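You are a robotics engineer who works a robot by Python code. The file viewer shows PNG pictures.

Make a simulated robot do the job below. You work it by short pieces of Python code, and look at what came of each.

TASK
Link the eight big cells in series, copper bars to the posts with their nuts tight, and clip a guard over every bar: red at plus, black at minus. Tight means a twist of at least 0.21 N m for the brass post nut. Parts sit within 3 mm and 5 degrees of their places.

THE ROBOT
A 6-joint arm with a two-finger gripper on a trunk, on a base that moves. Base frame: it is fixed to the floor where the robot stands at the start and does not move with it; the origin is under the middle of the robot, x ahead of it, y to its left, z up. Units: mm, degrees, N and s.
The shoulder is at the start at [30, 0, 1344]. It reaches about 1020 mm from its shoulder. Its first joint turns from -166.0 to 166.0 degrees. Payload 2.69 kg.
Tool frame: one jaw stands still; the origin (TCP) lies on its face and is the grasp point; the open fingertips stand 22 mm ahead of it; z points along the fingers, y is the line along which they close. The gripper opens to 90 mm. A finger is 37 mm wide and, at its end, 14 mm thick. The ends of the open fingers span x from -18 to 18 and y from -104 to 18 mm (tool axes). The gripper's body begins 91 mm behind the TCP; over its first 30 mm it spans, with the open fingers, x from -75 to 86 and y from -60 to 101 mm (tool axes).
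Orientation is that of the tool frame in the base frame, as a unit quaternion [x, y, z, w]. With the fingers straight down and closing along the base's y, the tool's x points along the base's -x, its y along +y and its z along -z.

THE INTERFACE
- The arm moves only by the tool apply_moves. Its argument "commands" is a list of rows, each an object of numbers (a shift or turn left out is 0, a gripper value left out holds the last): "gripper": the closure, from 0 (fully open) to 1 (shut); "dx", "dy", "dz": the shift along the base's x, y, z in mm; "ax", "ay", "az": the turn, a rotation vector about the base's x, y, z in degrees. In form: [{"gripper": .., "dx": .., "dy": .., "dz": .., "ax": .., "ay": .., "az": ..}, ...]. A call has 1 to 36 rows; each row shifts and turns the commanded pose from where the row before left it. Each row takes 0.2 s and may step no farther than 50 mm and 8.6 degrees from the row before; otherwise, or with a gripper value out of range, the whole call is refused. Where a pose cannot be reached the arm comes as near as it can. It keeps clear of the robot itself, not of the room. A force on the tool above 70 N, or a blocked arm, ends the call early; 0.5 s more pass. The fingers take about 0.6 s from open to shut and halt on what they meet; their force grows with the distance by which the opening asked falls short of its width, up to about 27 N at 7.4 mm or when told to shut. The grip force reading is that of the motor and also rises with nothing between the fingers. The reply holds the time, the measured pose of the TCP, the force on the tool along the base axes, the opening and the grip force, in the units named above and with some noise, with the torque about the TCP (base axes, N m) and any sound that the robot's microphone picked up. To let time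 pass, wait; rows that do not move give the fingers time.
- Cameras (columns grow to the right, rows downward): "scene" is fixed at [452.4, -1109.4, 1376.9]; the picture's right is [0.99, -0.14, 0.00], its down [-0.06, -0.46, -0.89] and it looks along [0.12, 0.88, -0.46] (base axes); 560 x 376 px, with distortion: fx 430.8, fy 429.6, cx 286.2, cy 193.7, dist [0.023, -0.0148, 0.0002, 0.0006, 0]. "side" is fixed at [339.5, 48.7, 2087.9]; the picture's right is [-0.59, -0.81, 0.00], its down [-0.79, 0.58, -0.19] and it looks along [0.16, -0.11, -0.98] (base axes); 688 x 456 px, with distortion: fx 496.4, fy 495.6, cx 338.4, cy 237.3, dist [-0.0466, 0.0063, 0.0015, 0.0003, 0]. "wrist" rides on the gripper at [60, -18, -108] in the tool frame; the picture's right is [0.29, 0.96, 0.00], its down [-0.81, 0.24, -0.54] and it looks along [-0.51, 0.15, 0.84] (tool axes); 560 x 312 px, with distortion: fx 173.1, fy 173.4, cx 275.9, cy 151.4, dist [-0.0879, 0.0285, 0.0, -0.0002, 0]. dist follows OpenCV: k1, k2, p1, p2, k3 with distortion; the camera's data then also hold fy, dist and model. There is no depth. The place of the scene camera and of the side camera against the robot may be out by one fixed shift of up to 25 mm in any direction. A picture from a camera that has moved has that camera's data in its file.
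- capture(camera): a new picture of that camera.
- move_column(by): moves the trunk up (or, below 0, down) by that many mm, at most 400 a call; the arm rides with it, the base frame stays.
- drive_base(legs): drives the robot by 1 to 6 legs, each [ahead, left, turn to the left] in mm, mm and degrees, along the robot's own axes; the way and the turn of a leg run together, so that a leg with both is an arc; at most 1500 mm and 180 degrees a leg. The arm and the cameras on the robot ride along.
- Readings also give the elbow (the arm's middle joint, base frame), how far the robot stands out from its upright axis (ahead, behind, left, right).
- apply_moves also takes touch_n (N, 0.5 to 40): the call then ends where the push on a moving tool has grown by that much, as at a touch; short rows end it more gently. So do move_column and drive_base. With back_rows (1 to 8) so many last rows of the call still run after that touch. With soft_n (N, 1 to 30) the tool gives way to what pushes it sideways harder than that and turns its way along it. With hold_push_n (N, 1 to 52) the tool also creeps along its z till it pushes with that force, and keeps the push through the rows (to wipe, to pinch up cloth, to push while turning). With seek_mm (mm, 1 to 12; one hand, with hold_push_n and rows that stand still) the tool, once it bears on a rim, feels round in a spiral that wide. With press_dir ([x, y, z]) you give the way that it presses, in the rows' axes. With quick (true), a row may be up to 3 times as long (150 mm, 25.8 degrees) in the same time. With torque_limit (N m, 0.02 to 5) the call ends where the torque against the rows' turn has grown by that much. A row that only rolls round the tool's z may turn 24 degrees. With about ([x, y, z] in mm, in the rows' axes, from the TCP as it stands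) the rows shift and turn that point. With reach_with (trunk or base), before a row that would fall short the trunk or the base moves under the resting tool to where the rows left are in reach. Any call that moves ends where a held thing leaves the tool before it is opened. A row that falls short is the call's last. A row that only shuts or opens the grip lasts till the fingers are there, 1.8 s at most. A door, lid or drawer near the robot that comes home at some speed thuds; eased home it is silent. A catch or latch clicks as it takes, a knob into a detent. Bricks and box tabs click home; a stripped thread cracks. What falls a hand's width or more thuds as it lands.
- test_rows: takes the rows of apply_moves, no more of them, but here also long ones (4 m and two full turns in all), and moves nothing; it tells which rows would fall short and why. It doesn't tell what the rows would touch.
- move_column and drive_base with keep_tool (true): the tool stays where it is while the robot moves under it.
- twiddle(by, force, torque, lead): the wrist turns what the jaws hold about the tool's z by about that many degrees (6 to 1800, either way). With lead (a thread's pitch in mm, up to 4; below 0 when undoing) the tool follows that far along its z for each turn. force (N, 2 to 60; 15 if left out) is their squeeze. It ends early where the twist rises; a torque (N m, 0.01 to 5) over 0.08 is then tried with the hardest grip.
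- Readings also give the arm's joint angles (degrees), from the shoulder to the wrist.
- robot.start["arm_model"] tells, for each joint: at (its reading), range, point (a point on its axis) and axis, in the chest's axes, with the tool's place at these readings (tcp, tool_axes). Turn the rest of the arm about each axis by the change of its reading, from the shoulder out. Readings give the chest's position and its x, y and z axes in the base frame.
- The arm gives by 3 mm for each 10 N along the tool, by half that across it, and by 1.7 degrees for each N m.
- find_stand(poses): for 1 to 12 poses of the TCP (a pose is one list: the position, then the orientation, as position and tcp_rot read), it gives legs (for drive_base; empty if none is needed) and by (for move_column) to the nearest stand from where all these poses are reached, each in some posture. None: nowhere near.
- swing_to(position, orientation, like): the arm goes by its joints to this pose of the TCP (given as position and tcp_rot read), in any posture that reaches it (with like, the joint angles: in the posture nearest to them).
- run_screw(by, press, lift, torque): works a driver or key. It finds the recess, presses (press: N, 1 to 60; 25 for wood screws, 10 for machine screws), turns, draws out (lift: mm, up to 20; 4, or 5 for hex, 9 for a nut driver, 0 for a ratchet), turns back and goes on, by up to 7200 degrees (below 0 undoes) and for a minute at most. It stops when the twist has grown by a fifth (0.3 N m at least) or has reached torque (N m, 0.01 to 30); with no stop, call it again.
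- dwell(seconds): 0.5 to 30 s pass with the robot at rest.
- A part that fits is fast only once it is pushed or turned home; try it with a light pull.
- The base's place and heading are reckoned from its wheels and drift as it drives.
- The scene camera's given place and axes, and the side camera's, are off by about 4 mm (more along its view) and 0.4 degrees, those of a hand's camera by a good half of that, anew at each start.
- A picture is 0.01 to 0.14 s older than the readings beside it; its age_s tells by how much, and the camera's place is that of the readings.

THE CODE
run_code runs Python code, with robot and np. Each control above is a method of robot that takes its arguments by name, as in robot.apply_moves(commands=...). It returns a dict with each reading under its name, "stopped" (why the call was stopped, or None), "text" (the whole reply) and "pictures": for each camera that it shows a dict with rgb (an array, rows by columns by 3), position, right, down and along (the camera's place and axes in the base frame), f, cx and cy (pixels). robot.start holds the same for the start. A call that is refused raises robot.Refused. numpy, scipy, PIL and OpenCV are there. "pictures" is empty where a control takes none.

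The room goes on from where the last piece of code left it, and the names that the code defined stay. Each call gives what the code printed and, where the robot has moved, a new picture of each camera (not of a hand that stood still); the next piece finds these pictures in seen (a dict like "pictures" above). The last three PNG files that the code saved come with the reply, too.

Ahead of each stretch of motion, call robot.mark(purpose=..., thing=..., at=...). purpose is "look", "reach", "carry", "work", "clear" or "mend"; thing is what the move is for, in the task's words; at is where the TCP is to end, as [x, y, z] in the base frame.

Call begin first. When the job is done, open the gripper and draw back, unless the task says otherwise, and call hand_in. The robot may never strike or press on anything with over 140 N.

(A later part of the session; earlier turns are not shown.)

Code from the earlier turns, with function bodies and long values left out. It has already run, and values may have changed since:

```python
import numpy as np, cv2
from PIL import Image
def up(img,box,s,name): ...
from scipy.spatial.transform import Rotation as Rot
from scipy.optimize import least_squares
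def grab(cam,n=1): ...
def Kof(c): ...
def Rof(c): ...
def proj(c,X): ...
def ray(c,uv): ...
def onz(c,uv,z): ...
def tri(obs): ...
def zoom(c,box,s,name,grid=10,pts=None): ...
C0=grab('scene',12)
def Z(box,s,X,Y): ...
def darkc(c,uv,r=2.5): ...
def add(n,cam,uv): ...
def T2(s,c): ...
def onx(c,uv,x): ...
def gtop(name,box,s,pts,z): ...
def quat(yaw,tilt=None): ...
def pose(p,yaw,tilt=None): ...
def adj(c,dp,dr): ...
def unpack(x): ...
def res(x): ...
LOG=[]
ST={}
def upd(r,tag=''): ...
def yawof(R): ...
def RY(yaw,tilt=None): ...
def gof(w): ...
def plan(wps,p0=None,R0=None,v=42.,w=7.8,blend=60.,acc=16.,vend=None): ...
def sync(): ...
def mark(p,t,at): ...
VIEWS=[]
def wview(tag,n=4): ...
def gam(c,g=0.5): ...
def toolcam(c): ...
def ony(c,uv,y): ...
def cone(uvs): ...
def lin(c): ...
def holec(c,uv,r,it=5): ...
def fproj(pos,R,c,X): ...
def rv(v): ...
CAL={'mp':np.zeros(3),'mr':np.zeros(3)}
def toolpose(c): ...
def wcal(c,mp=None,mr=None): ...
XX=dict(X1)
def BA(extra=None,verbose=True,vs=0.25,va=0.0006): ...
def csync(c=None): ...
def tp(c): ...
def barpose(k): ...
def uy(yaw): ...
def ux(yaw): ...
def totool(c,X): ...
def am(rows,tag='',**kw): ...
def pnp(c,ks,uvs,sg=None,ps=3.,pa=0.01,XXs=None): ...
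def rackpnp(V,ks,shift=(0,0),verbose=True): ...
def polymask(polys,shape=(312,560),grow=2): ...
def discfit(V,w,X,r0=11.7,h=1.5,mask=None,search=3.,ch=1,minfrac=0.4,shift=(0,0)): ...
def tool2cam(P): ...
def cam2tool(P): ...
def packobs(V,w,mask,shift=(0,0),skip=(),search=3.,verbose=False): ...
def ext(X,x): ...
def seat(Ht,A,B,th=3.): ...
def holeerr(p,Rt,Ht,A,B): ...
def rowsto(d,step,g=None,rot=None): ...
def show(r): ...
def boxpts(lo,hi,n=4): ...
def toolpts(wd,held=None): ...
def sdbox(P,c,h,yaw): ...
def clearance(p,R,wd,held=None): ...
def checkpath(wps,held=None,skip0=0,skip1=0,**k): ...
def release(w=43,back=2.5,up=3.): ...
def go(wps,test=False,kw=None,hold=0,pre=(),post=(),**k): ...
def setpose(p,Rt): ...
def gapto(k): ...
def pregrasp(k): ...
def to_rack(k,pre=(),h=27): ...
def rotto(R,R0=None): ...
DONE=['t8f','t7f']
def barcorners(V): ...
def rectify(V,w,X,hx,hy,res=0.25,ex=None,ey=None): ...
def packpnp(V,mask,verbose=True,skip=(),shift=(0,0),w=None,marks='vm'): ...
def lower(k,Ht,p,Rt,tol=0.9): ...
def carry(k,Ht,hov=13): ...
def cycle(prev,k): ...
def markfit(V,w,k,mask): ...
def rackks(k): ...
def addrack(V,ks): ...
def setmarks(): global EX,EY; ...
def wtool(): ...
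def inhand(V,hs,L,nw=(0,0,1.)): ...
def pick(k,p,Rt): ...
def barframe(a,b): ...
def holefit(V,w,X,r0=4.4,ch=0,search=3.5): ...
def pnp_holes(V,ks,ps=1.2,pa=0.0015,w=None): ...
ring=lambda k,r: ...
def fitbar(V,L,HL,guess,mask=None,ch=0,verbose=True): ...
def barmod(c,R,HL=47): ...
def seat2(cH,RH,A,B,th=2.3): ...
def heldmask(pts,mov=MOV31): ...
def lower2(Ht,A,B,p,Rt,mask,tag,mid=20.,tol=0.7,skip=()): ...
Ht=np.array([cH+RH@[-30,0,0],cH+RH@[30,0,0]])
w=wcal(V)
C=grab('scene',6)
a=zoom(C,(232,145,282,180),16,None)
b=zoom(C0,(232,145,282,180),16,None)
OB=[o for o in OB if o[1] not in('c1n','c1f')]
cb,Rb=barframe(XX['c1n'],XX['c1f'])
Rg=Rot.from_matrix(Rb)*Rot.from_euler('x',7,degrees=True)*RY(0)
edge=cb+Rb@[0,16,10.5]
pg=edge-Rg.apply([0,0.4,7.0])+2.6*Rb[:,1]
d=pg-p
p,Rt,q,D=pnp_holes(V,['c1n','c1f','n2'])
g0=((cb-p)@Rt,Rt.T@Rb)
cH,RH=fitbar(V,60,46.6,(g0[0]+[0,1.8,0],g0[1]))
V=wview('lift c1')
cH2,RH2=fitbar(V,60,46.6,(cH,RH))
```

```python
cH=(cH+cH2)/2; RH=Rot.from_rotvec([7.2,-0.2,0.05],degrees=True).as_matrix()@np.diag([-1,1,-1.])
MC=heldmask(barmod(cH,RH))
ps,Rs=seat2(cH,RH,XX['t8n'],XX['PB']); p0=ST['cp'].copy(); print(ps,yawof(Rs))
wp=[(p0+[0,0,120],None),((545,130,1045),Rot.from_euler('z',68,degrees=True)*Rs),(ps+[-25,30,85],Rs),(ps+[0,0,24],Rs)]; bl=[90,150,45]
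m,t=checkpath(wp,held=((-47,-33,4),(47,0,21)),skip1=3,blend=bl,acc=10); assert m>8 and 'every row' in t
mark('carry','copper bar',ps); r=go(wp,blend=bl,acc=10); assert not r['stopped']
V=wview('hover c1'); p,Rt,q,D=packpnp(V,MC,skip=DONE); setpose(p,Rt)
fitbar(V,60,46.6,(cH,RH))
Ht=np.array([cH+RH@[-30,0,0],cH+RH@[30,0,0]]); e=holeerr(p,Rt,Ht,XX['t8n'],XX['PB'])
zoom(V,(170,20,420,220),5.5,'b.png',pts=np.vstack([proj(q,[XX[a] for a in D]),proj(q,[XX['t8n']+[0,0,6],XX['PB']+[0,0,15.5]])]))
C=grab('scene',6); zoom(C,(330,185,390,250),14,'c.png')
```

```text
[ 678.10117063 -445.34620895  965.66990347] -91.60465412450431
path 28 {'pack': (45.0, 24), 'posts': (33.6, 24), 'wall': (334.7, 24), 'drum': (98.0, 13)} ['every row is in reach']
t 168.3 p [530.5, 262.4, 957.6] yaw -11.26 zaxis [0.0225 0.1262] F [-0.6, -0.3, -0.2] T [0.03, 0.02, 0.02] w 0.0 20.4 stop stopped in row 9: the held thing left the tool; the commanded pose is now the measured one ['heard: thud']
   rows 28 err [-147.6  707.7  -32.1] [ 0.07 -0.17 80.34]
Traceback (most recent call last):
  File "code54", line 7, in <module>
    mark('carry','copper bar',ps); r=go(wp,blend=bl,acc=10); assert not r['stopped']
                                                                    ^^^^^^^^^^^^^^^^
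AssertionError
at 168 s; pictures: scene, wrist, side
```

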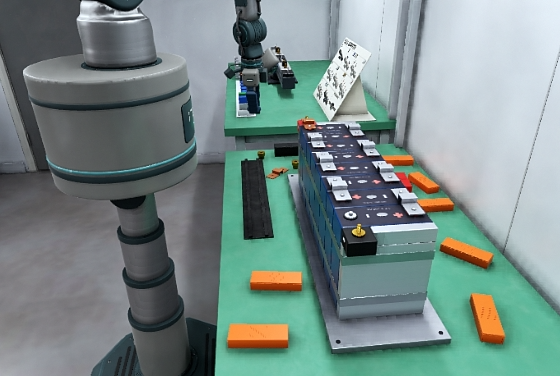

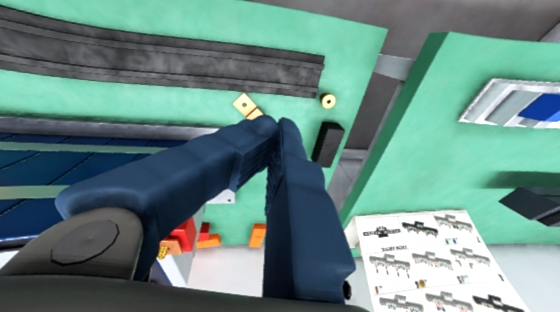

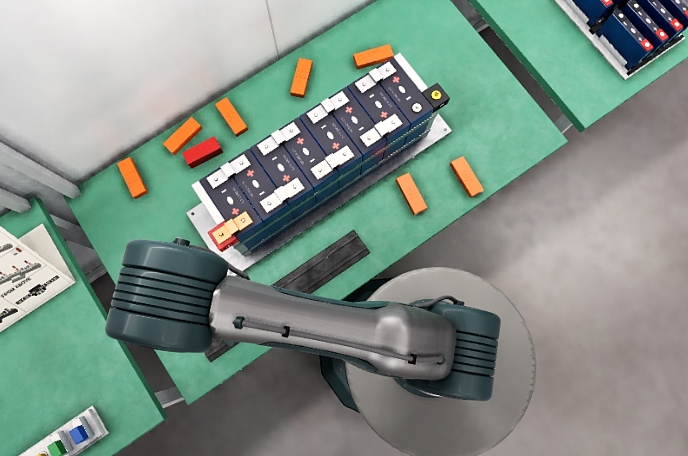

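```python
for tag,r in LOG[-24:]: print(r['t'],r['position'],r['joint angles'],r['grip_width'],r['gripper_force'],r['trunk travel left (down, up)'],(r['stopped'] or '')[:40])
V=wview('dropped'); zoom(gam(V,0.8),(180,60,380,200),6,'a.png')
C=grab('scene',6); zoom(C,(240,140,310,195),16,'b.png')
```

```text
118.3 [517.7, 249.9, 755.5] [-46.0, 80.8, 0.0, 101.9, 1.4, -2.9, 46.3] 43.0 0.1 [-413.0, 127.0] 
119.6 [517.6, 247.9, 754.6] [-45.7, 80.8, 0.0, 102.2, 1.1, -3.0, 46.3] 31.2 24.0 [-413.0, 127.0] 
124.0 [788.2, 48.8, 976.3] [-10.9, 57.5, 0.0, 93.9, 0.1, 28.4, -77.5] 31.2 24.7 [-413.0, 127.0] 
124.9 [784.7, 50.2, 975.5] [-11.0, 57.6, 0.0, 94.4, 0.1, 28.0, -77.4] 31.2 24.1 [-413.0, 127.0] 
127.2 [786.5, 49.4, 966.6] [-10.9, 58.7, 0.0, 93.9, 0.2, 27.3, -77.5] 31.2 24.0 [-413.0, 127.0] stopped in row 8: the force on the tool 
128.4 [783.0, 50.0, 968.0] [-11.0, 58.2, 0.0, 94.6, 0.0, 27.2, -77.2] 41.2 0.1 [-413.0, 127.0] 
133.1 [542.0, 305.3, 781.9] [-42.9, 78.4, 0.0, 96.4, 71.0, 12.1, -25.8] 41.2 0.1 [-413.0, 127.0] 
135.3 [542.5, 302.8, 758.2] [-42.7, 81.8, 0.0, 93.4, 72.1, 12.0, -27.1] 41.2 0.1 [-413.0, 127.0] stopped in row 9: the force on the tool 
137.2 [543.6, 303.0, 756.5] [-42.5, 81.9, 0.0, 93.4, 72.7, 12.2, -27.8] 30.7 23.3 [-413.0, 127.0] 
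138.0 [542.1, 302.1, 777.1] [-42.6, 79.1, 0.0, 96.0, 71.9, 12.2, -27.0] 30.7 24.1 [-413.0, 127.0] 
142.2 [668.0, 118.7, 997.2] [-20.1, 51.1, 0.0, 107.5, 6.1, 29.8, -74.1] 30.7 23.9 [-413.0, 127.0] 
143.1 [667.0, 118.3, 991.2] [-20.1, 51.9, 0.0, 107.1, 6.3, 29.5, -73.8] 30.7 23.6 [-413.0, 127.0] 
144.5 [668.8, 118.2, 987.4] [-20.2, 52.3, 0.0, 106.8, 6.4, 29.4, -73.7] 30.7 23.1 [-413.0, 127.0] stopped in row 4: the force on the tool 
147.7 [666.7, 119.3, 972.9] [-20.2, 54.1, 0.0, 106.3, 6.6, 28.1, -74.1] 30.7 23.6 [-413.0, 127.0] stopped in row 13: the force on the tool
148.8 [666.0, 118.5, 974.6] [-20.2, 53.7, 0.0, 106.6, 6.5, 28.2, -73.9] 42.6 0.0 [-413.0, 127.0] 
153.1 [519.4, 361.6, 780.2] [-54.6, 79.2, 0.0, 90.1, -1.3, 10.6, 57.0] 42.6 0.0 [-413.0, 127.0] 
155.0 [520.4, 359.6, 753.9] [-54.4, 82.8, 0.0, 86.6, -1.3, 10.5, 57.2] 42.6 0.0 [-413.0, 127.0] 
156.2 [522.0, 357.6, 754.3] [-54.2, 82.7, 0.0, 86.9, -1.0, 10.5, 56.8] 31.6 25.3 [-413.0, 127.0] 
158.1 [532.1, 308.0, 922.8] [-49.6, 58.4, 0.0, 110.7, -1.7, 10.5, 57.1] 21.8 0.1 [-413.0, 127.0] stopped in row 8: the held thing left th
160.7 [521.4, 354.5, 781.5] [-52.0, 78.3, 0.0, 95.3, 81.3, 4.1, -26.8] 39.9 0.0 [-413.0, 127.0] 
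163.5 [519.4, 355.1, 754.5] [-52.3, 82.0, 0.0, 92.0, 87.7, 3.9, -33.1] 39.6 0.1 [-413.0, 127.0] stopped in row 10: the force on the tool
165.1 [519.9, 355.9, 754.1] [-52.1, 82.0, 0.0, 91.9, 84.8, 4.2, -30.0] 31.4 25.5 [-413.0, 127.0] 
166.2 [520.8, 355.1, 772.2] [-52.1, 79.6, 0.0, 94.1, 82.4, 4.2, -27.6] 31.4 25.1 [-413.0, 127.0] 
168.3 [530.5, 262.4, 957.6] [-43.4, 51.6, 0.0, 122.4, 91.1, 4.4, -36.2] 0.0 20.4 [-413.0, 127.0] stopped in row 9: the held thing left th
at 168 s; pictures: a.png, b.png
```

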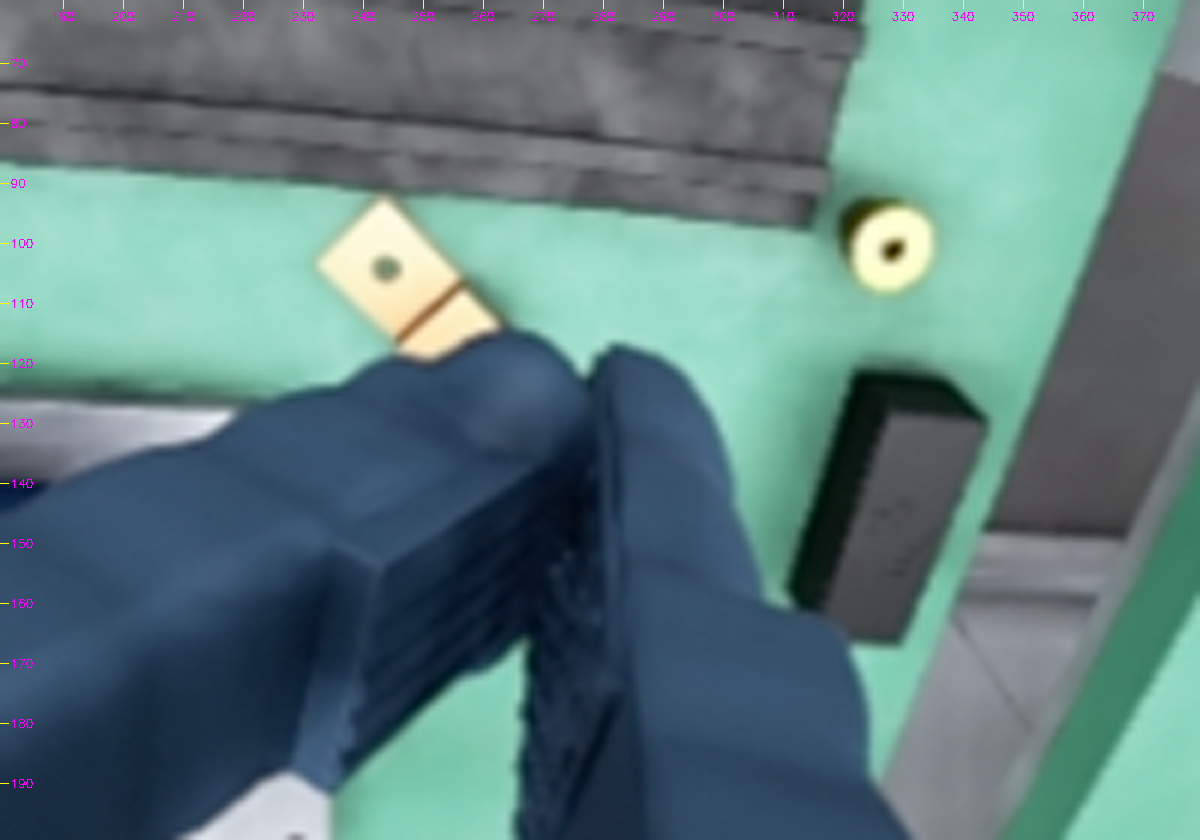

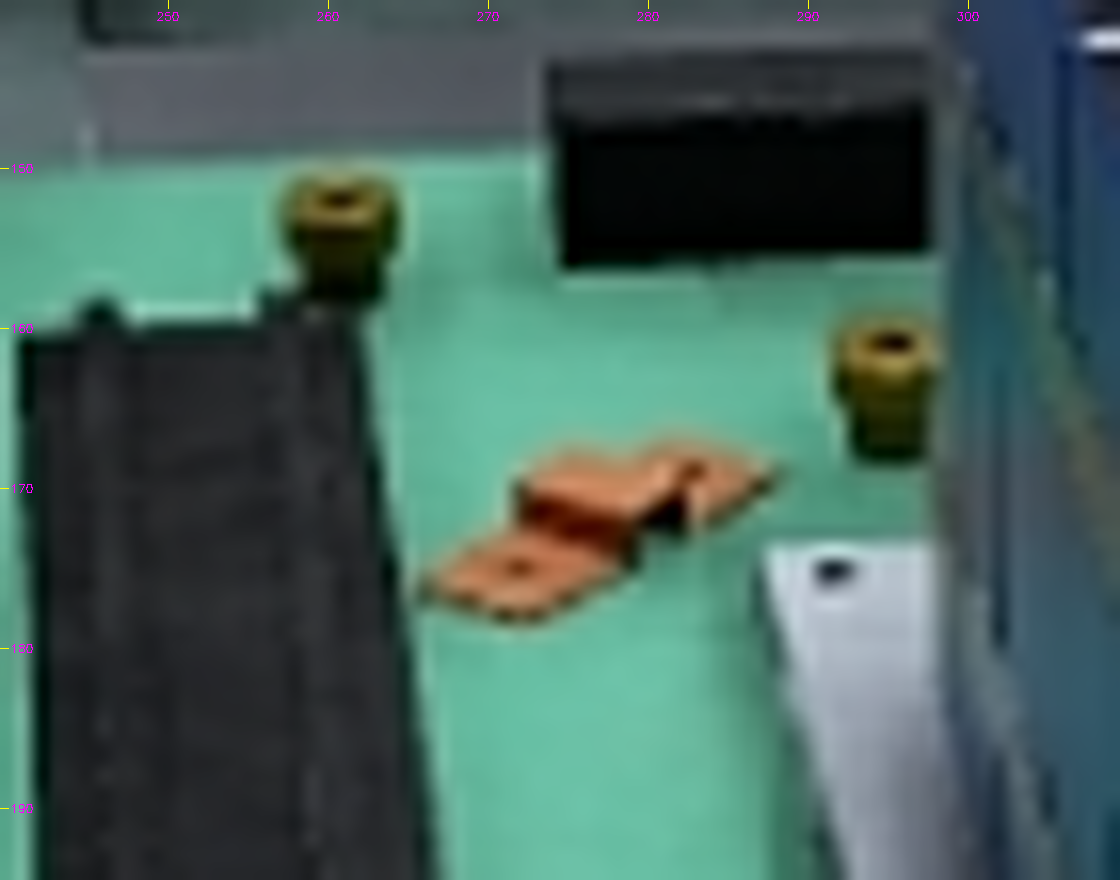

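```python
p,Rt,q,D=pnp_holes(V,['n1'])
f=holefit(V,q,onz(q,(243.9,104.3),726)[0],ch=0); print(f['uv'],f['b'])
sc=CAL['scene']
print(tri([(q,f['uv']),(sc,Z((240,140),16,519,568))]))
print(tri([(q,Z((180,60),6,316,263)),(sc,Z((240,140),16,520,620))]),tri([(q,Z((180,60),6,384,195)),(sc,Z((240,140),16,418,585))]))
for z in (724,726,728):
    a=onz(q,f['uv'],z)[0]; b=onz(sc,Z((240,140),16,692,469),z)[0]; cs_=onz(q,[Z((180,60),6,*u) for u in[(316,263),(384,195),(392,343),(461,280)]],z)
    print(z,a.round(1),b.round(1),np.linalg.norm(a-b).round(1),np.degrees(np.arctan2(*(b-a)[[1,0]])).round(1),np.linalg.norm(cs_[0]-cs_[1]).round(1),np.degrees(np.arctan2(*(cs_[1]-cs_[0])[[1,0]])).round(1)-90,np.degrees(np.arctan2(*(cs_[2]+cs_[3]-cs_[0]-cs_[1])[[1,0]])).round(1))
print('plate corner',onz(sc,Z((240,140),16,762,543),738.6))
```

```text
pnp [530.17 264.05 959.1 ] e [0.57 1.85 1.06] [ 0.05 -0.01 -0.  ] rms 0.05 {'n1': (-0.16, 0.76, [-0.06, -0.03])}
[243.96640751 104.37647381] -0.11485417361784142
(array([581.45448377, 237.35463751, 727.07214474]), [array([0.01, 0.19]), array([-0.1 ,  0.04])])
(array([579.97163733, 214.59709418, 726.03167966]), [array([-0.02, -0.27]), array([ 0.14, -0.06])]) (array([558.79485769, 236.50581717, 724.81322088]), [array([0.02, 0.61]), array([-0.31,  0.1 ])])
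724 [582.1 237.2 724. ] [626.1 289.2 724. ] 68.1 49.8 32.1 46.69999999999999 42.9
726 [581.4 237.3 726. ] [625.5 284.9 726. ] 64.9 47.2 31.9 46.69999999999999 42.9
728 [580.8 237.4 728. ] [625.  280.6 728. ] 61.8 44.3 31.7 46.69999999999999 42.9
plate corner [[631.84027257 218.01345371 738.6       ]]
at 168 s; pictures: none, as the robot has not moved
```

```python
setpose(p,Rt)
XX['c1n']=np.array([581.3,237.3,726.3]); XX['c1f']=XX['c1n']+60*ux(46)
def gplan(roll,zt):
    cb,Rb=barframe(XX['c1n'],XX['c1f']); Rg=Rot.from_matrix(Rb)*Rot.from_euler('x',roll,degrees=True)*RY(0)
    edge=cb+Rb@[0,16,10.5]; return cb,Rb,Rg,edge,edge-Rg.apply([0,0.4,zt])+2.4*Rb[:,1]
cb,Rb,Rg,edge,pg=gplan(4.5,7.0); print(pg)
wp=[(pg+[-12,8,110],Rg,gof(40)),(pg+[0,0,30],Rg)]
m,t=checkpath(wp,blend=60); assert m>10 and 'every row' in t
mark('mend','copper bar',pg); go(wp,blend=60,acc=12)
V=wview('pre c1 3'); w=wcal(V)
zoom(gam(V,0.7),(100,10,420,260),4,'a.png',pts=proj(w,barmod(cb,Rb)+[XX['n2'],XX['n1'],XX['p1n']]))
print(ST['r']['joint angles'])
```

```text
[589.58581897 271.00338537 743.7470377 ]
path 12 {'pack': (59.4, 11), 'posts': (37.2, 11), 'wall': (430.4, 11), 'drum': (184.0, 0)} ['every row is in reach']
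t 172.1 p [591.6, 269.0, 772.8] yaw 45.95 zaxis [-0.0601  0.0548] F [-1.0, 0.4, 0.1] T [-0.02, 0.0, 0.01] w 40.3 0.1 stop  []
   rows 13 err [ 2.  -2.  -0.9] [ 0.01  0.21 -0.05]
[-39.2, 79.6, 0.0, 92.5, 29.1, 9.5, -35.5]
at 172 s; pictures: scene, wrist, side, a.png
```

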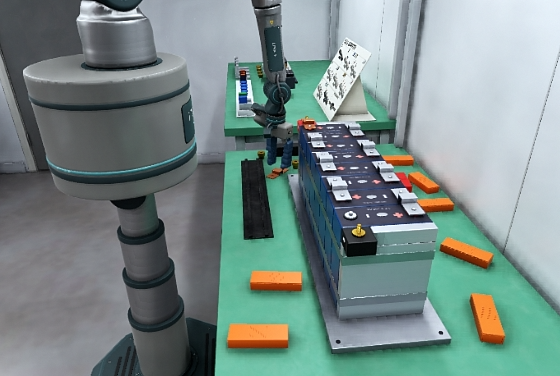

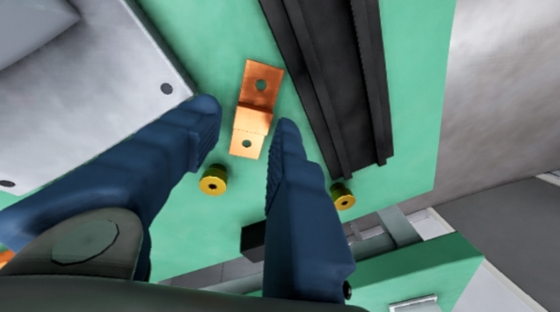

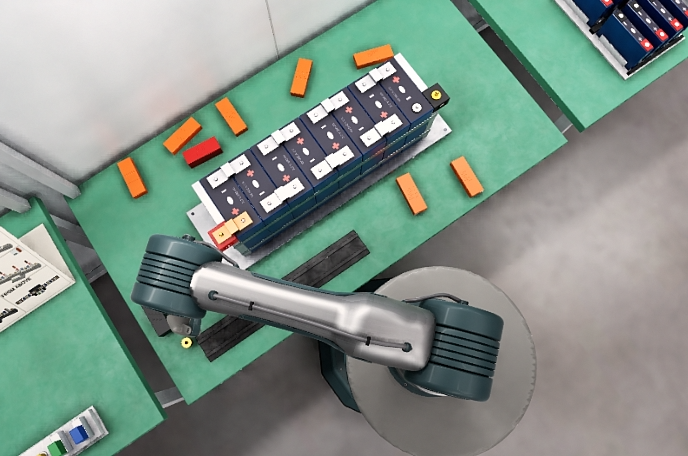

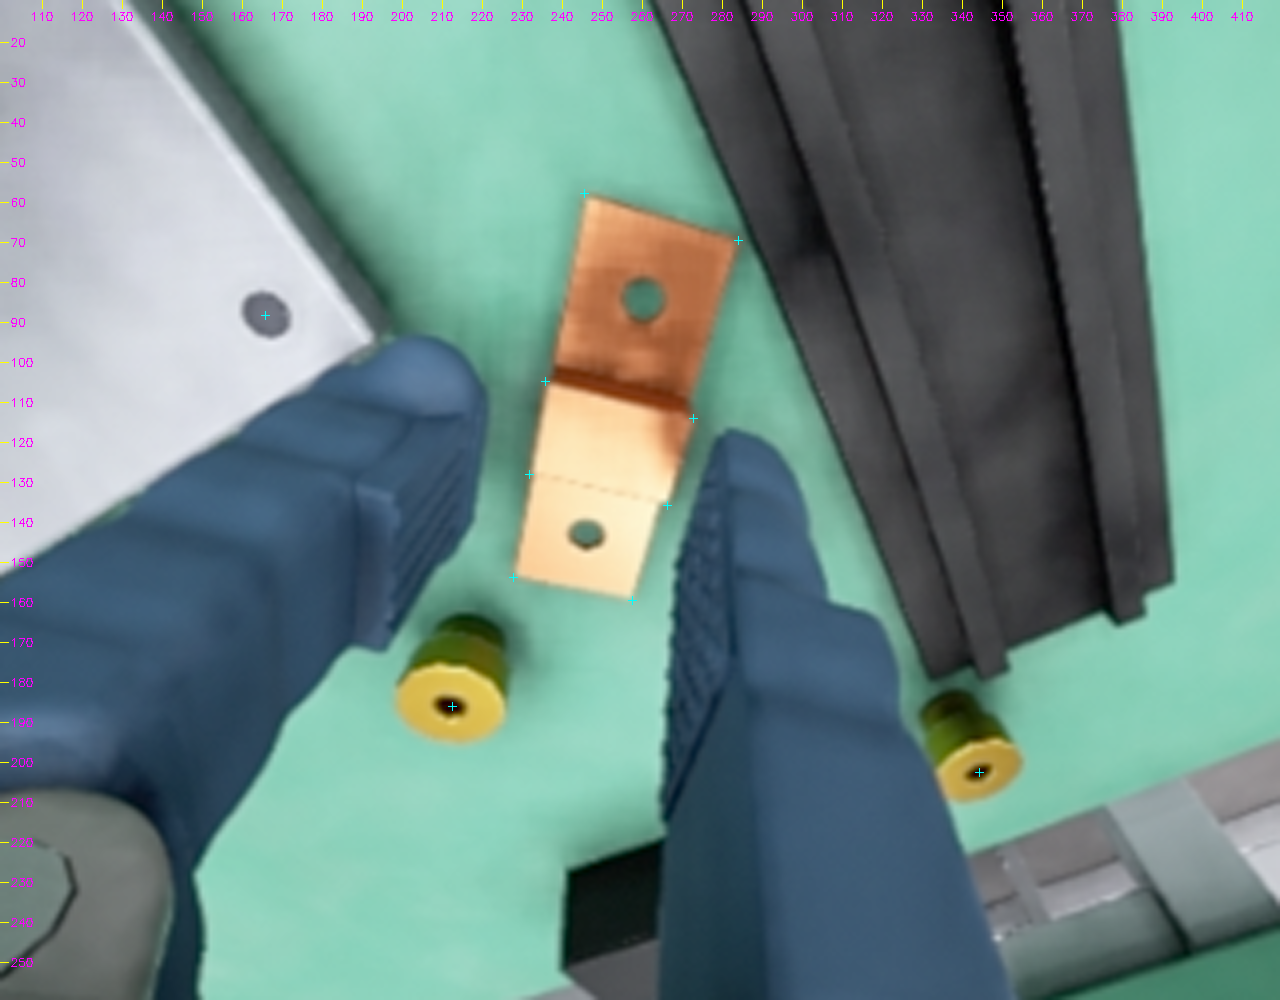

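```python
for k,r0 in(('n1',4.2),('n2',4.2),('p1n',5)):
    f=holefit(V,w,XX[k],r0=r0); OB.append((V,k,f['uv'],0.15))
p,Rt=toolpose(V)
g0=((cb-p)@Rt,Rt.T@Rb); c_,R_=fitbar(V,60,46.6,g0); print(g0[0].round(2))
cbw=p+Rt@c_; exw=Rt@R_[:,0]; yb=np.degrees(np.arctan2(exw[1],exw[0])); print(cbw,yb)
cam=wcal(V)['position']; cbw=cam+(cbw-cam)*((726.3-cam[2])/(cbw[2]-cam[2]))
XX['c1n']=cbw-30*ux(yb); XX['c1f']=cbw+30*ux(yb); cb,Rb,Rg,edge,pg=gplan(4.5,7.0); d=pg-p; print(d)
setpose(p,Rt); rot=rotto(Rg); rot=np.where(np.abs(rot)>0.3,rot,0)
r=am(rowsto([d[0],d[1],-5],6,rot=rot)+rowsto([0,0,d[2]+5+4],5)+rowsto([0,0,-6.5],1.3),touch_n=3.5)
V=wview('down c1 3'); p,Rt=toolpose(V); g0=((cb-p)@Rt,Rt.T@Rb); c_,R_=fitbar(V,60,46.6,g0); print(g0[0].round(2),(c_+R_@[0,16,10.5]).round(2))
zoom(gam(V,0.7),(170,30,370,200),6,'a.png',pts=proj(wtool(),barmod(c_,R_)))
```

```text
bar in hand [ -2.16 -19.17  47.42] rot vs tool [ 5.1 -1.2 -0.1] holes [[260.42, 84.49], [246.18, 143.24]] bias -0.02 cost 5.5 72
[ -2.   -19.3   46.06]
[602.07231627 259.15866737 724.95177506] 45.84902244690072
[ -0.50731061   2.46999671 -30.02563315]
t 175.1 p [591.0, 272.1, 741.7] yaw 45.94 zaxis [-0.0591  0.0574] F [0.2, -1.6, 2.2] T [0.03, -0.05, -0.02] w 40.3 0.0 stop stopped in row 11: the force on the tool changed by as much as was asked; the commanded pose now lies on the r []
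   cam tool [589.69 271.27 742.4 ] yaw 45.91 [-0.0608  0.0554]
bar in hand [ -0.28 -18.2   16.01] rot vs tool [ 4.9 -1.  -0.2] holes [[258.89, 91.41], [242.61, 159.74]] bias -0.05 cost 7.3 72
[  0.59 -18.66  14.61] [-0.05 -1.36  6.93]
at 175 s; pictures: scene, wrist, side, a.png
```

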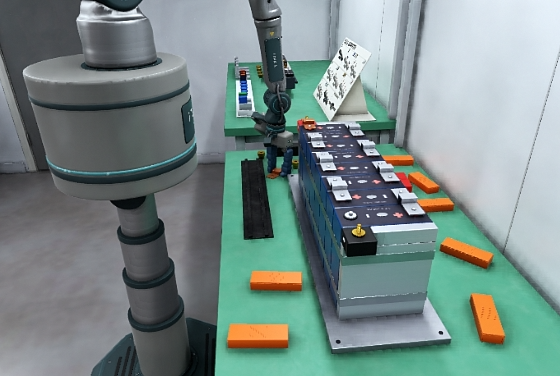

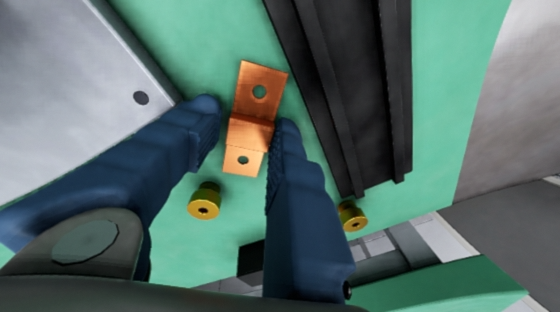

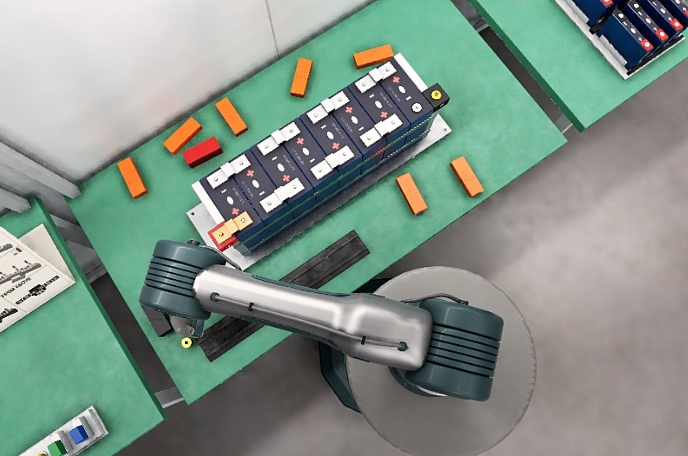

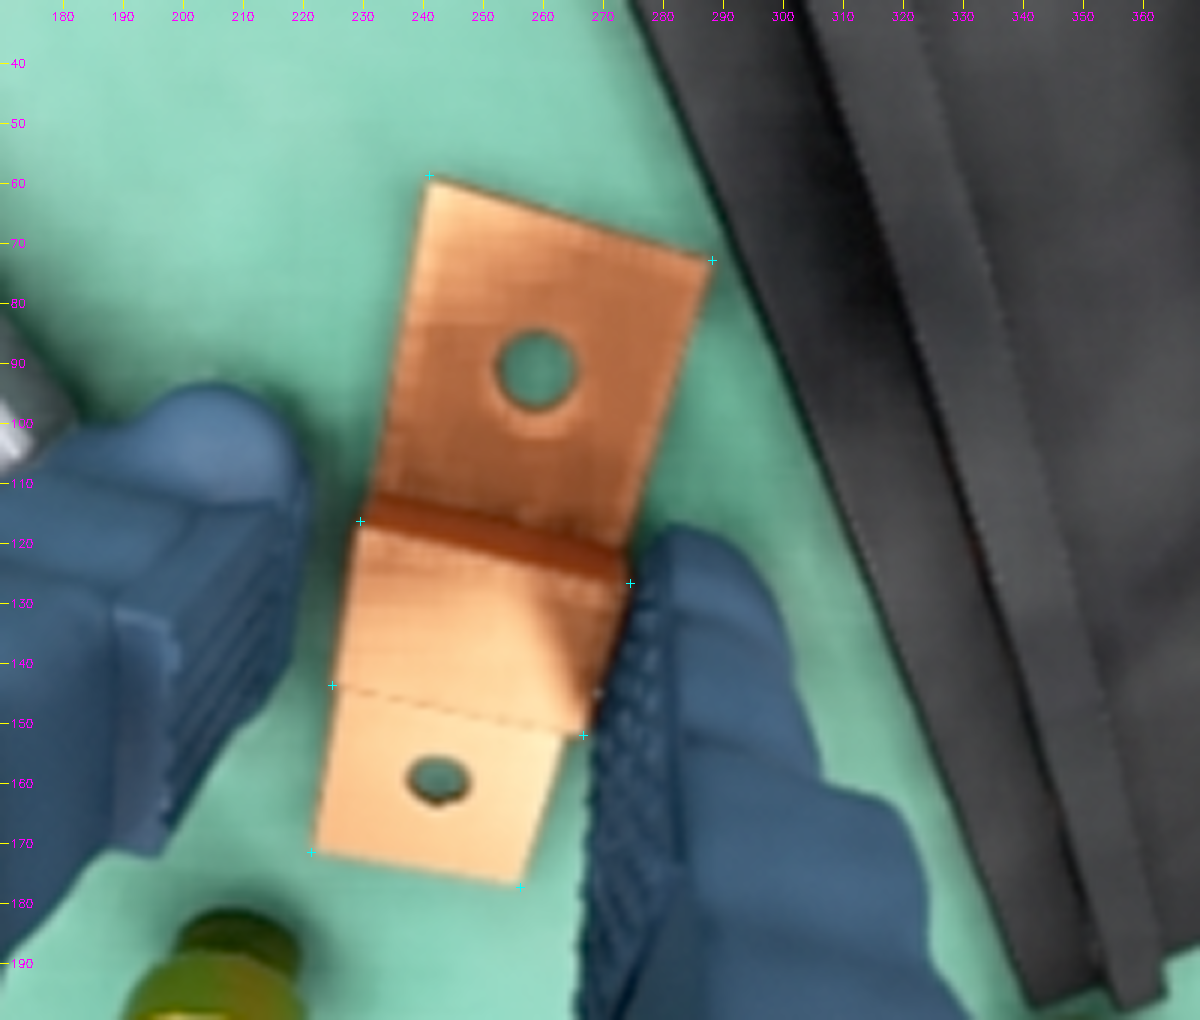

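```python
y=-uy(46)
r=am([dict(gripper=gof(36),dx=y[0]*.4,dy=y[1]*.4,dz=0.5),dict(gripper=gof(32),dx=y[0]*.3,dy=y[1]*.3),dict(gripper=gof(22)),dict(gripper=gof(22))])
V=wview('grip c1 3'); cH,RH=fitbar(V,60,46.6,(c_+[0,1.7,0],R_))
mark('carry','copper bar',[649,-446,966])
r=go([(ST['cp']+[0,0,30],None)],acc=3,v=12,hold=2)
V=wview('lift c1 3'); cH2,RH2=fitbar(V,60,46.6,(cH,RH))
zoom(gam(V,0.7),(170,30,370,200),6,'a.png',pts=proj(wtool(),barmod(cH2,RH2)))
```

```text
t 176.3 p [592.8, 271.7, 741.8] yaw 45.96 zaxis [-0.062  0.054] F [-0.6, 0.1, 1.4] T [0.05, 0.0, -0.01] w 31.6 25.2 stop  ['mean force: [-0.12, -0.55, 1.32]']
   cam tool [589.69 271.26 743.42] yaw 45.87 [-0.0612  0.0528]
bar in hand [ -0.22 -16.33  16.7 ] rot vs tool [ 5.5 -1.1  0. ] holes [[261.81, 91.89], [244.72, 159.72]] bias -0.06 cost 8.5 72
t 178.2 p [591.5, 271.8, 773.4] yaw 45.86 zaxis [-0.063   0.0515] F [0.7, 0.7, -0.6] T [0.04, 0.01, -0.01] w 31.6 25.2 stop  ['mean force: [0.26, 0.34, -1.69]']
   rows 9 err [ 1.8  0.5 -0. ] [-0.07  0.1  -0.02]
bar in hand [ -0.09 -16.31  16.52] rot vs tool [ 6.  -1.1  0.1] holes [[261.74, 91.82], [244.75, 159.76]] bias -0.00 cost 12.6 72
at 178 s; pictures: scene, wrist, side, a.png
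```

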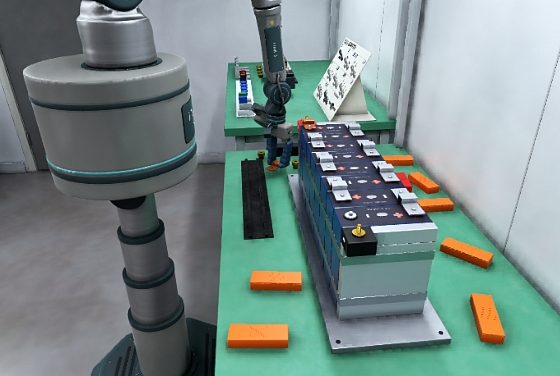

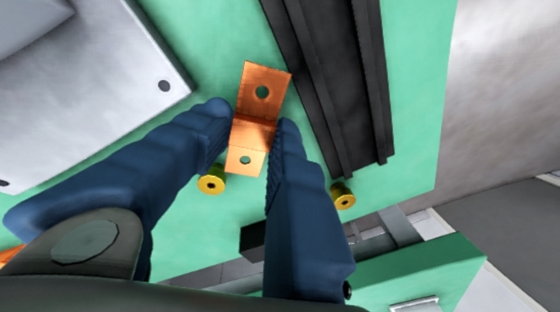

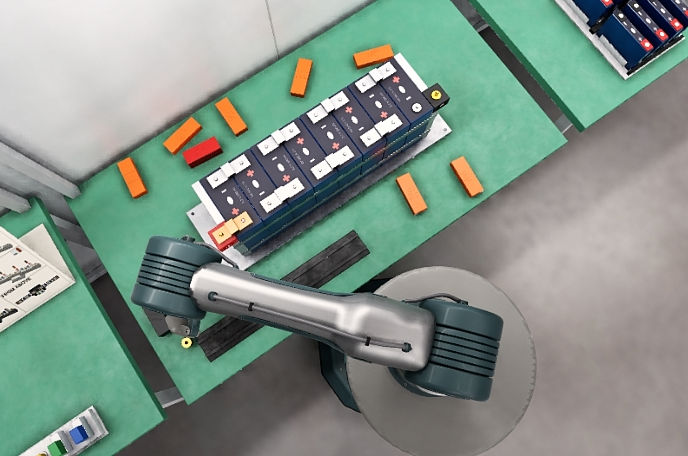

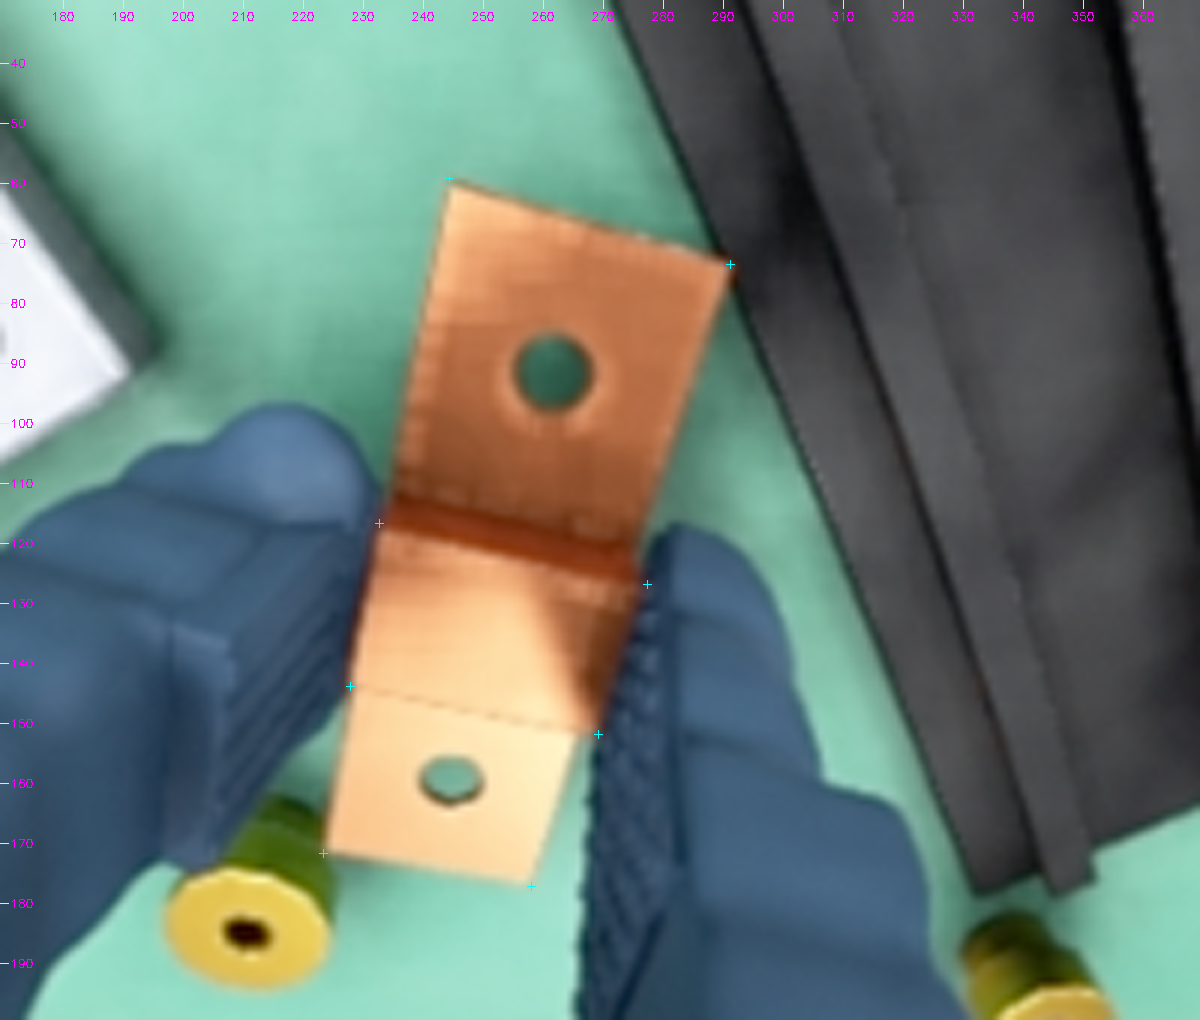

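```python
cH=(cH+cH2)/2; RH=Rot.from_rotvec([4.8,-0.5,0.05],degrees=True).as_matrix()@np.diag([-1,1,-1.])
ps,Rs=seat2(cH,RH,XX['PB'],XX['t8n']); print(ps,yawof(Rs))
HELD=((-47,-33,4),(47,0,21))
wp=[((530,215,785),Rot.from_euler('z',-34,degrees=True)*Rs),((518,-260,800),Rot.from_euler('z',-12,degrees=True)*Rs)]
m,t=checkpath(wp,held=HELD,blend=60,acc=4,v=26); assert m>12 and 'every row' in t
r=go(wp,blend=60,acc=4,v=26); assert not r['stopped']
V=wview('way c1'); c_,R_=fitbar(V,60,46.6,(cH,RH)); print(ST['r']['joint angles'])
zoom(gam(V,0.7),(170,30,370,200),6,'a.png',pts=proj(wtool(),barmod(cH,RH)))
```

```text
[ 648.49015943 -445.12640613  966.36703568] 88.40380241789165
path 28 {'pack': (34.4, 13), 'posts': (33.3, 6), 'wall': (430.8, 0), 'drum': (49.8, 17)} ['would fall short: row 10, 11, 12, 14, 16, 18, 20, 24 (row 10: joint 6 at its end (1 is at the shoulder); short by 18.0 mm and 1.0 degrees; another posture of the arm reaches the last pose; with reach_with the robot looks for a place from which the rows are in reach)']
Traceback (most recent call last):
  File "code60", line 6, in <module>
    m,t=checkpath(wp,held=HELD,blend=60,acc=4,v=26); assert m>12 and 'every row' in t
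                                                            ^^^^^^^^^^^^^^^^^^^^^^^^^
AssertionError
at 178 s; pictures: scene, wrist, side
```

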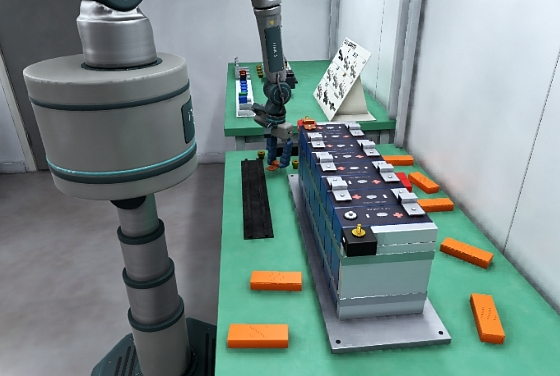

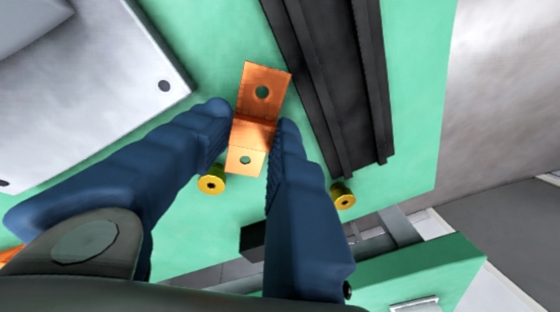

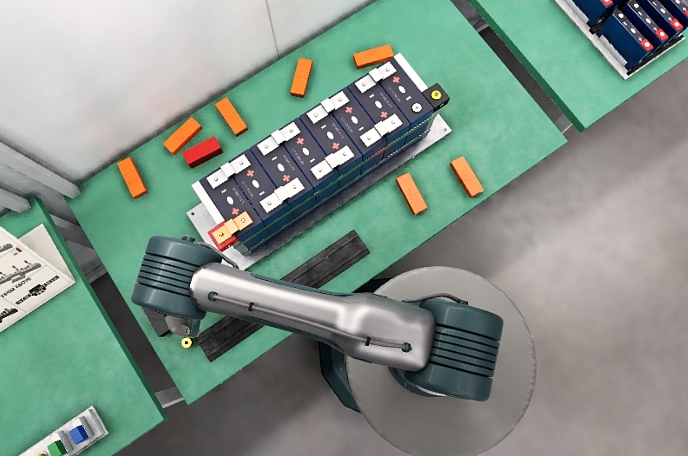

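```python
AM=robot.start['arm_model']; JI=[0,1,3,4,5,6]
def fk(qd):
    R=np.eye(3); t=np.zeros(3); pts=[]
    for j,i in enumerate(JI):
        a=np.array(AM['axis'][i]); a/=np.linalg.norm(a); pt=np.array(AM['point'][i]); pts.append(R@pt+t)
        Rj=rv(a*np.radians(qd[j]-AM['at'][i])); t=R@(pt-Rj@pt)+t; R=R@Rj
    return R@np.array(AM['tcp'])+t,R@np.array(AM['tool_axes']).T,pts
def chest(r=None):
    r=r or ST['r']; return np.array(r['chest position']),np.array(r['chest axes']).T
def curq(r=None): return np.array((r or ST['r'])['joint angles'])[JI]
def ik(p,R,q0,ch=None,damp=0.02):
    c,A=ch or chest()
    def f(q):
        t,Rt,_=fk(q); return np.r_[c+A@t-p,100*Rot.from_matrix(A@Rt@R.as_matrix().T).as_rotvec(),damp*(q-q0)]
    s=least_squares(f,q0); return s.x,np.linalg.norm(s.fun[:6])
c,A=chest(); t,Rt_,_=fk(curq()); print(c+A@t,ST['p'])
def qpath(wps,every=2,**k):
    rows,_,_,_=plan(wps,**k); p=ST['cp'].copy(); R=ST['cR']; q=curq(); out=[]; mx=np.zeros(6)
    for i,rw in enumerate(rows):
        p=p+[rw['dx'],rw['dy'],rw['dz']]; R=Rot.from_rotvec([rw['ax'],rw['ay'],rw['az']],degrees=True)*R
        q2,e=ik(p,R,q); mx=np.maximum(mx,np.abs(q2-q)); q=q2; out.append(q)
        if every and (i%every==0 or i==len(rows)-1): print(i,p.round(0),q.round(0),round(e,1))
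    print('max step',mx.round(1),'min|pitch|',np.abs(np.array(out)[:,4]).min().round(1),'last',q.round(0)); return np.array(out)
wp=[((585,275,830),RY(50)),((525,170,830),RY(58)),((518,-260,830),RY(76))]
_=qpath(wp,blend=50,acc=4,v=26); checkpath(wp,held=HELD,blend=50,acc=4,v=26)
wp=[((585,270,1020),Rot.from_euler('z',-30,degrees=True)*Rs),((600,-60,1070),Rot.from_euler('z',-10,degrees=True)*Rs),(ps+[-50,0,50],Rs)]
_=qpath(wp,blend=90,acc=4,v=26,every=3); checkpath(wp,held=HELD,blend=90,acc=4,v=26)
```

```text
[590.98550631 269.53005782 774.14304107] [591.5 271.8 773.4]
0 [589. 271. 776.] [-40.  80.  92.  25.  10. -31.] 0.0
2 [588. 272. 793.] [-41.  77.  95.  18.   9. -25.] 0.0
4 [578. 261. 821.] [-42.  73. 101.   0.   6.  -8.] 0.0
6 [554. 221. 830.] [-40.  70. 109.  -4.   0. -10.] 0.1
8 [533. 174. 830.] [-37.  70. 116.   1.  -7. -21.] 0.0
10 [524. 124. 830.] [-31.  70. 122.   0. -12. -29.] 0.0
12 [523.  72. 830.] [-24.  71. 125.   0. -16. -39.] 0.0
14 [523.  21. 830.] [-15.  71. 127.   0. -19. -49.] 0.0
16 [522. -31. 830.] [ -6.  72. 129.   0. -21. -61.] 0.0
18 [521. -82. 830.] [  4.  72. 129.  -0. -21. -73.] 0.0
20 [ 520. -133.  830.] [ 14.  72. 128.  -0. -20. -84.] 0.0
22 [ 519. -185.  830.] [ 22.  71. 126.  -0. -17. -95.] 0.0
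24 [ 519. -225.  830.] [  29.   71.  124.   -0.  -14. -103.] 0.0
26 [ 518. -250.  830.] [  32.   70.  122.   -0.  -12. -108.] 0.0
28 [ 518. -260.  830.] [  34.   70.  121.   -0.  -12. -110.] 0.0
max step [ 4.9  2.3  4.3 10.8  3.6  9.8] min|pitch| 0.2 last [  34.   70.  121.   -0.  -12. -110.]
path 29 {'pack': (47.3, 28), 'posts': (36.6, 6), 'wall': (430.1, 0), 'drum': (40.5, 18)} ['every row is in reach']
0 [590. 271. 777.] [-40.  79.  92.  26.  10. -32.] 0.0
3 [589. 271. 808.] [-40.  75.  96.  25.  11. -32.] 0.0
6 [588. 271. 874.] [-40.  66. 102.  20.  13. -30.] 0.0
9 [586. 269. 951.] [-40.  56. 108.  14.  18. -29.] 0.0
12 [ 587.  232. 1015.] [-36.  46. 115.  11.  21. -34.] 0.0
15 [ 590.  160. 1037.] [-29.  41. 122.  10.  20. -46.] 0.0
18 [ 593.   84. 1048.] [-20.  38. 127.   8.  19. -58.] 0.0
21 [ 597.    9. 1059.] [ -9.  36. 130.   5.  19. -69.] 0.0
24 [ 599.  -67. 1064.] [  1.  35. 130.   1.  20. -81.] 0.0
27 [ 600. -143. 1058.] [ 12.  36. 128.  -2.  20. -91.] 0.0
30 [ 599. -219. 1048.] [  22.   39.  124.   -5.   21. -100.] 0.0
33 [ 599. -295. 1037.] [  30.   43.  118.   -6.   23. -109.] 0.0
36 [ 599. -370. 1027.] [  38.   47.  110.   -7.   27. -118.] 0.0
39 [ 599. -425. 1019.] [  42.   50.  103.   -7.   30. -124.] 0.0
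42 [ 598. -445. 1016.] [  44.   51.  100.   -7.   31. -126.] 0.0
max step [3.6 3.4 2.9 2.  1.7 4.1] min|pitch| 10.1 last [  44.   51.  100.   -7.   31. -126.]
path 43 {'pack': (33.0, 42), 'posts': (22.6, 42), 'wall': (406.8, 42), 'drum': (123.1, 24)} ['every row is in reach']
at 178 s; pictures: scene, wrist, side
```

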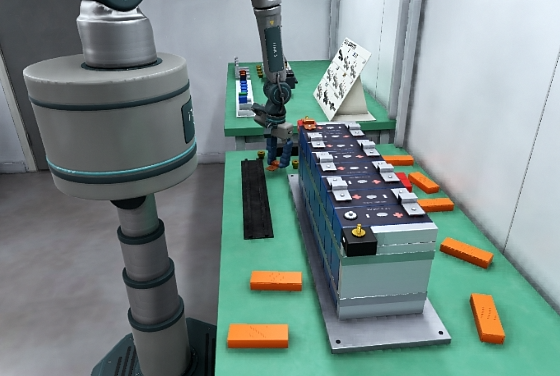

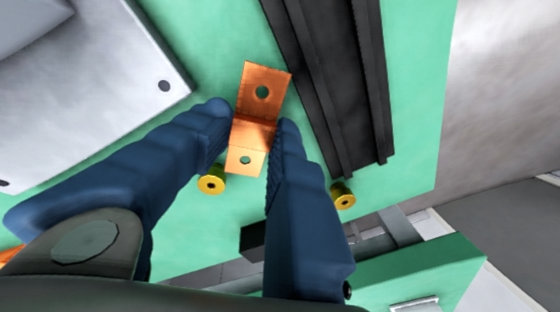

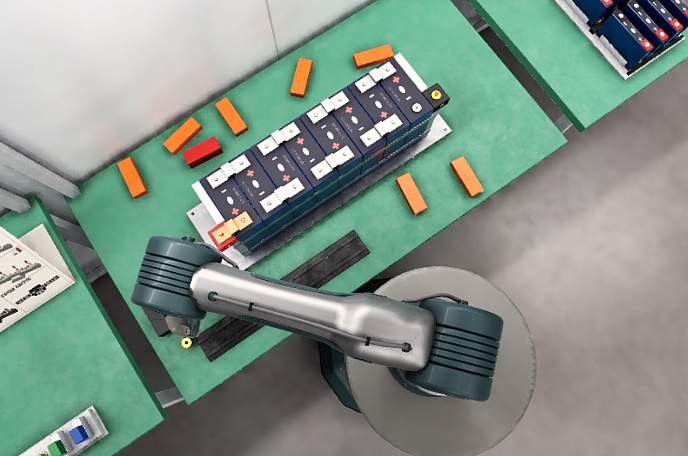

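```python
wp=[((585,268,1005),Rot.from_euler('z',-30,degrees=True)*Rs),((588,-60,1020),Rot.from_euler('z',-10,degrees=True)*Rs),(ps+[-52,0,45],Rs)]
_=qpath(wp,blend=90,acc=5,v=31,every=0); m,t=checkpath(wp,held=HELD,blend=90,acc=5,v=31); assert m>12 and 'every row' in t
r=go(wp,blend=90,acc=5,v=31); assert not r['stopped']
V=wview('near PB'); c_,R_=fitbar(V,60,46.6,(cH,RH))
MC=heldmask(barmod(cH,RH)); p,Rt,q,D=packpnp(V,MC,skip=DONE); setpose(p,Rt)
zoom(V,(100,10,400,300),4,'a.png',pts=np.vstack([proj(q,[XX[a] for a in D]),proj(q,[XX['t8n']+[0,0,6],XX['PB']+[0,0,15.5]])]))
```

```text
max step [4.4 4.1 3.3 2.3 2.  5.3] min|pitch| 10.1 last [  44.   52.  101.   -7.   31. -126.]
path 36 {'pack': (28.7, 35), 'posts': (19.1, 35), 'wall': (408.8, 35), 'drum': (112.8, 20)} ['every row is in reach']
t 186.4 p [600.3, -445.1, 1010.9] yaw 88.23 zaxis [-0.0863 -0.0029] F [-0.2, 0.3, -1.0] T [-0.02, 0.05, -0.03] w 31.6 25.2 stop  []
   rows 36 err [ 3.8  0.  -0.5] [ 0.18  0.14 -0.18]
bar in hand [ -0.31 -16.28  17.02] rot vs tool [ 5.9 -1.5  0.1] holes [[261.79, 92.01], [244.72, 159.76]] bias 0.01 cost 11.6 72
pnp [ 598.92 -445.14 1010.69] yaw 88.28 [-0.0873 -0.0025] e [ 0.78 -0.86 -1.04] [0.03 0.02 0.05] rms 0.14 PB x5 v8 x8
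at 186 s; pictures: scene, wrist, side, a.png
```

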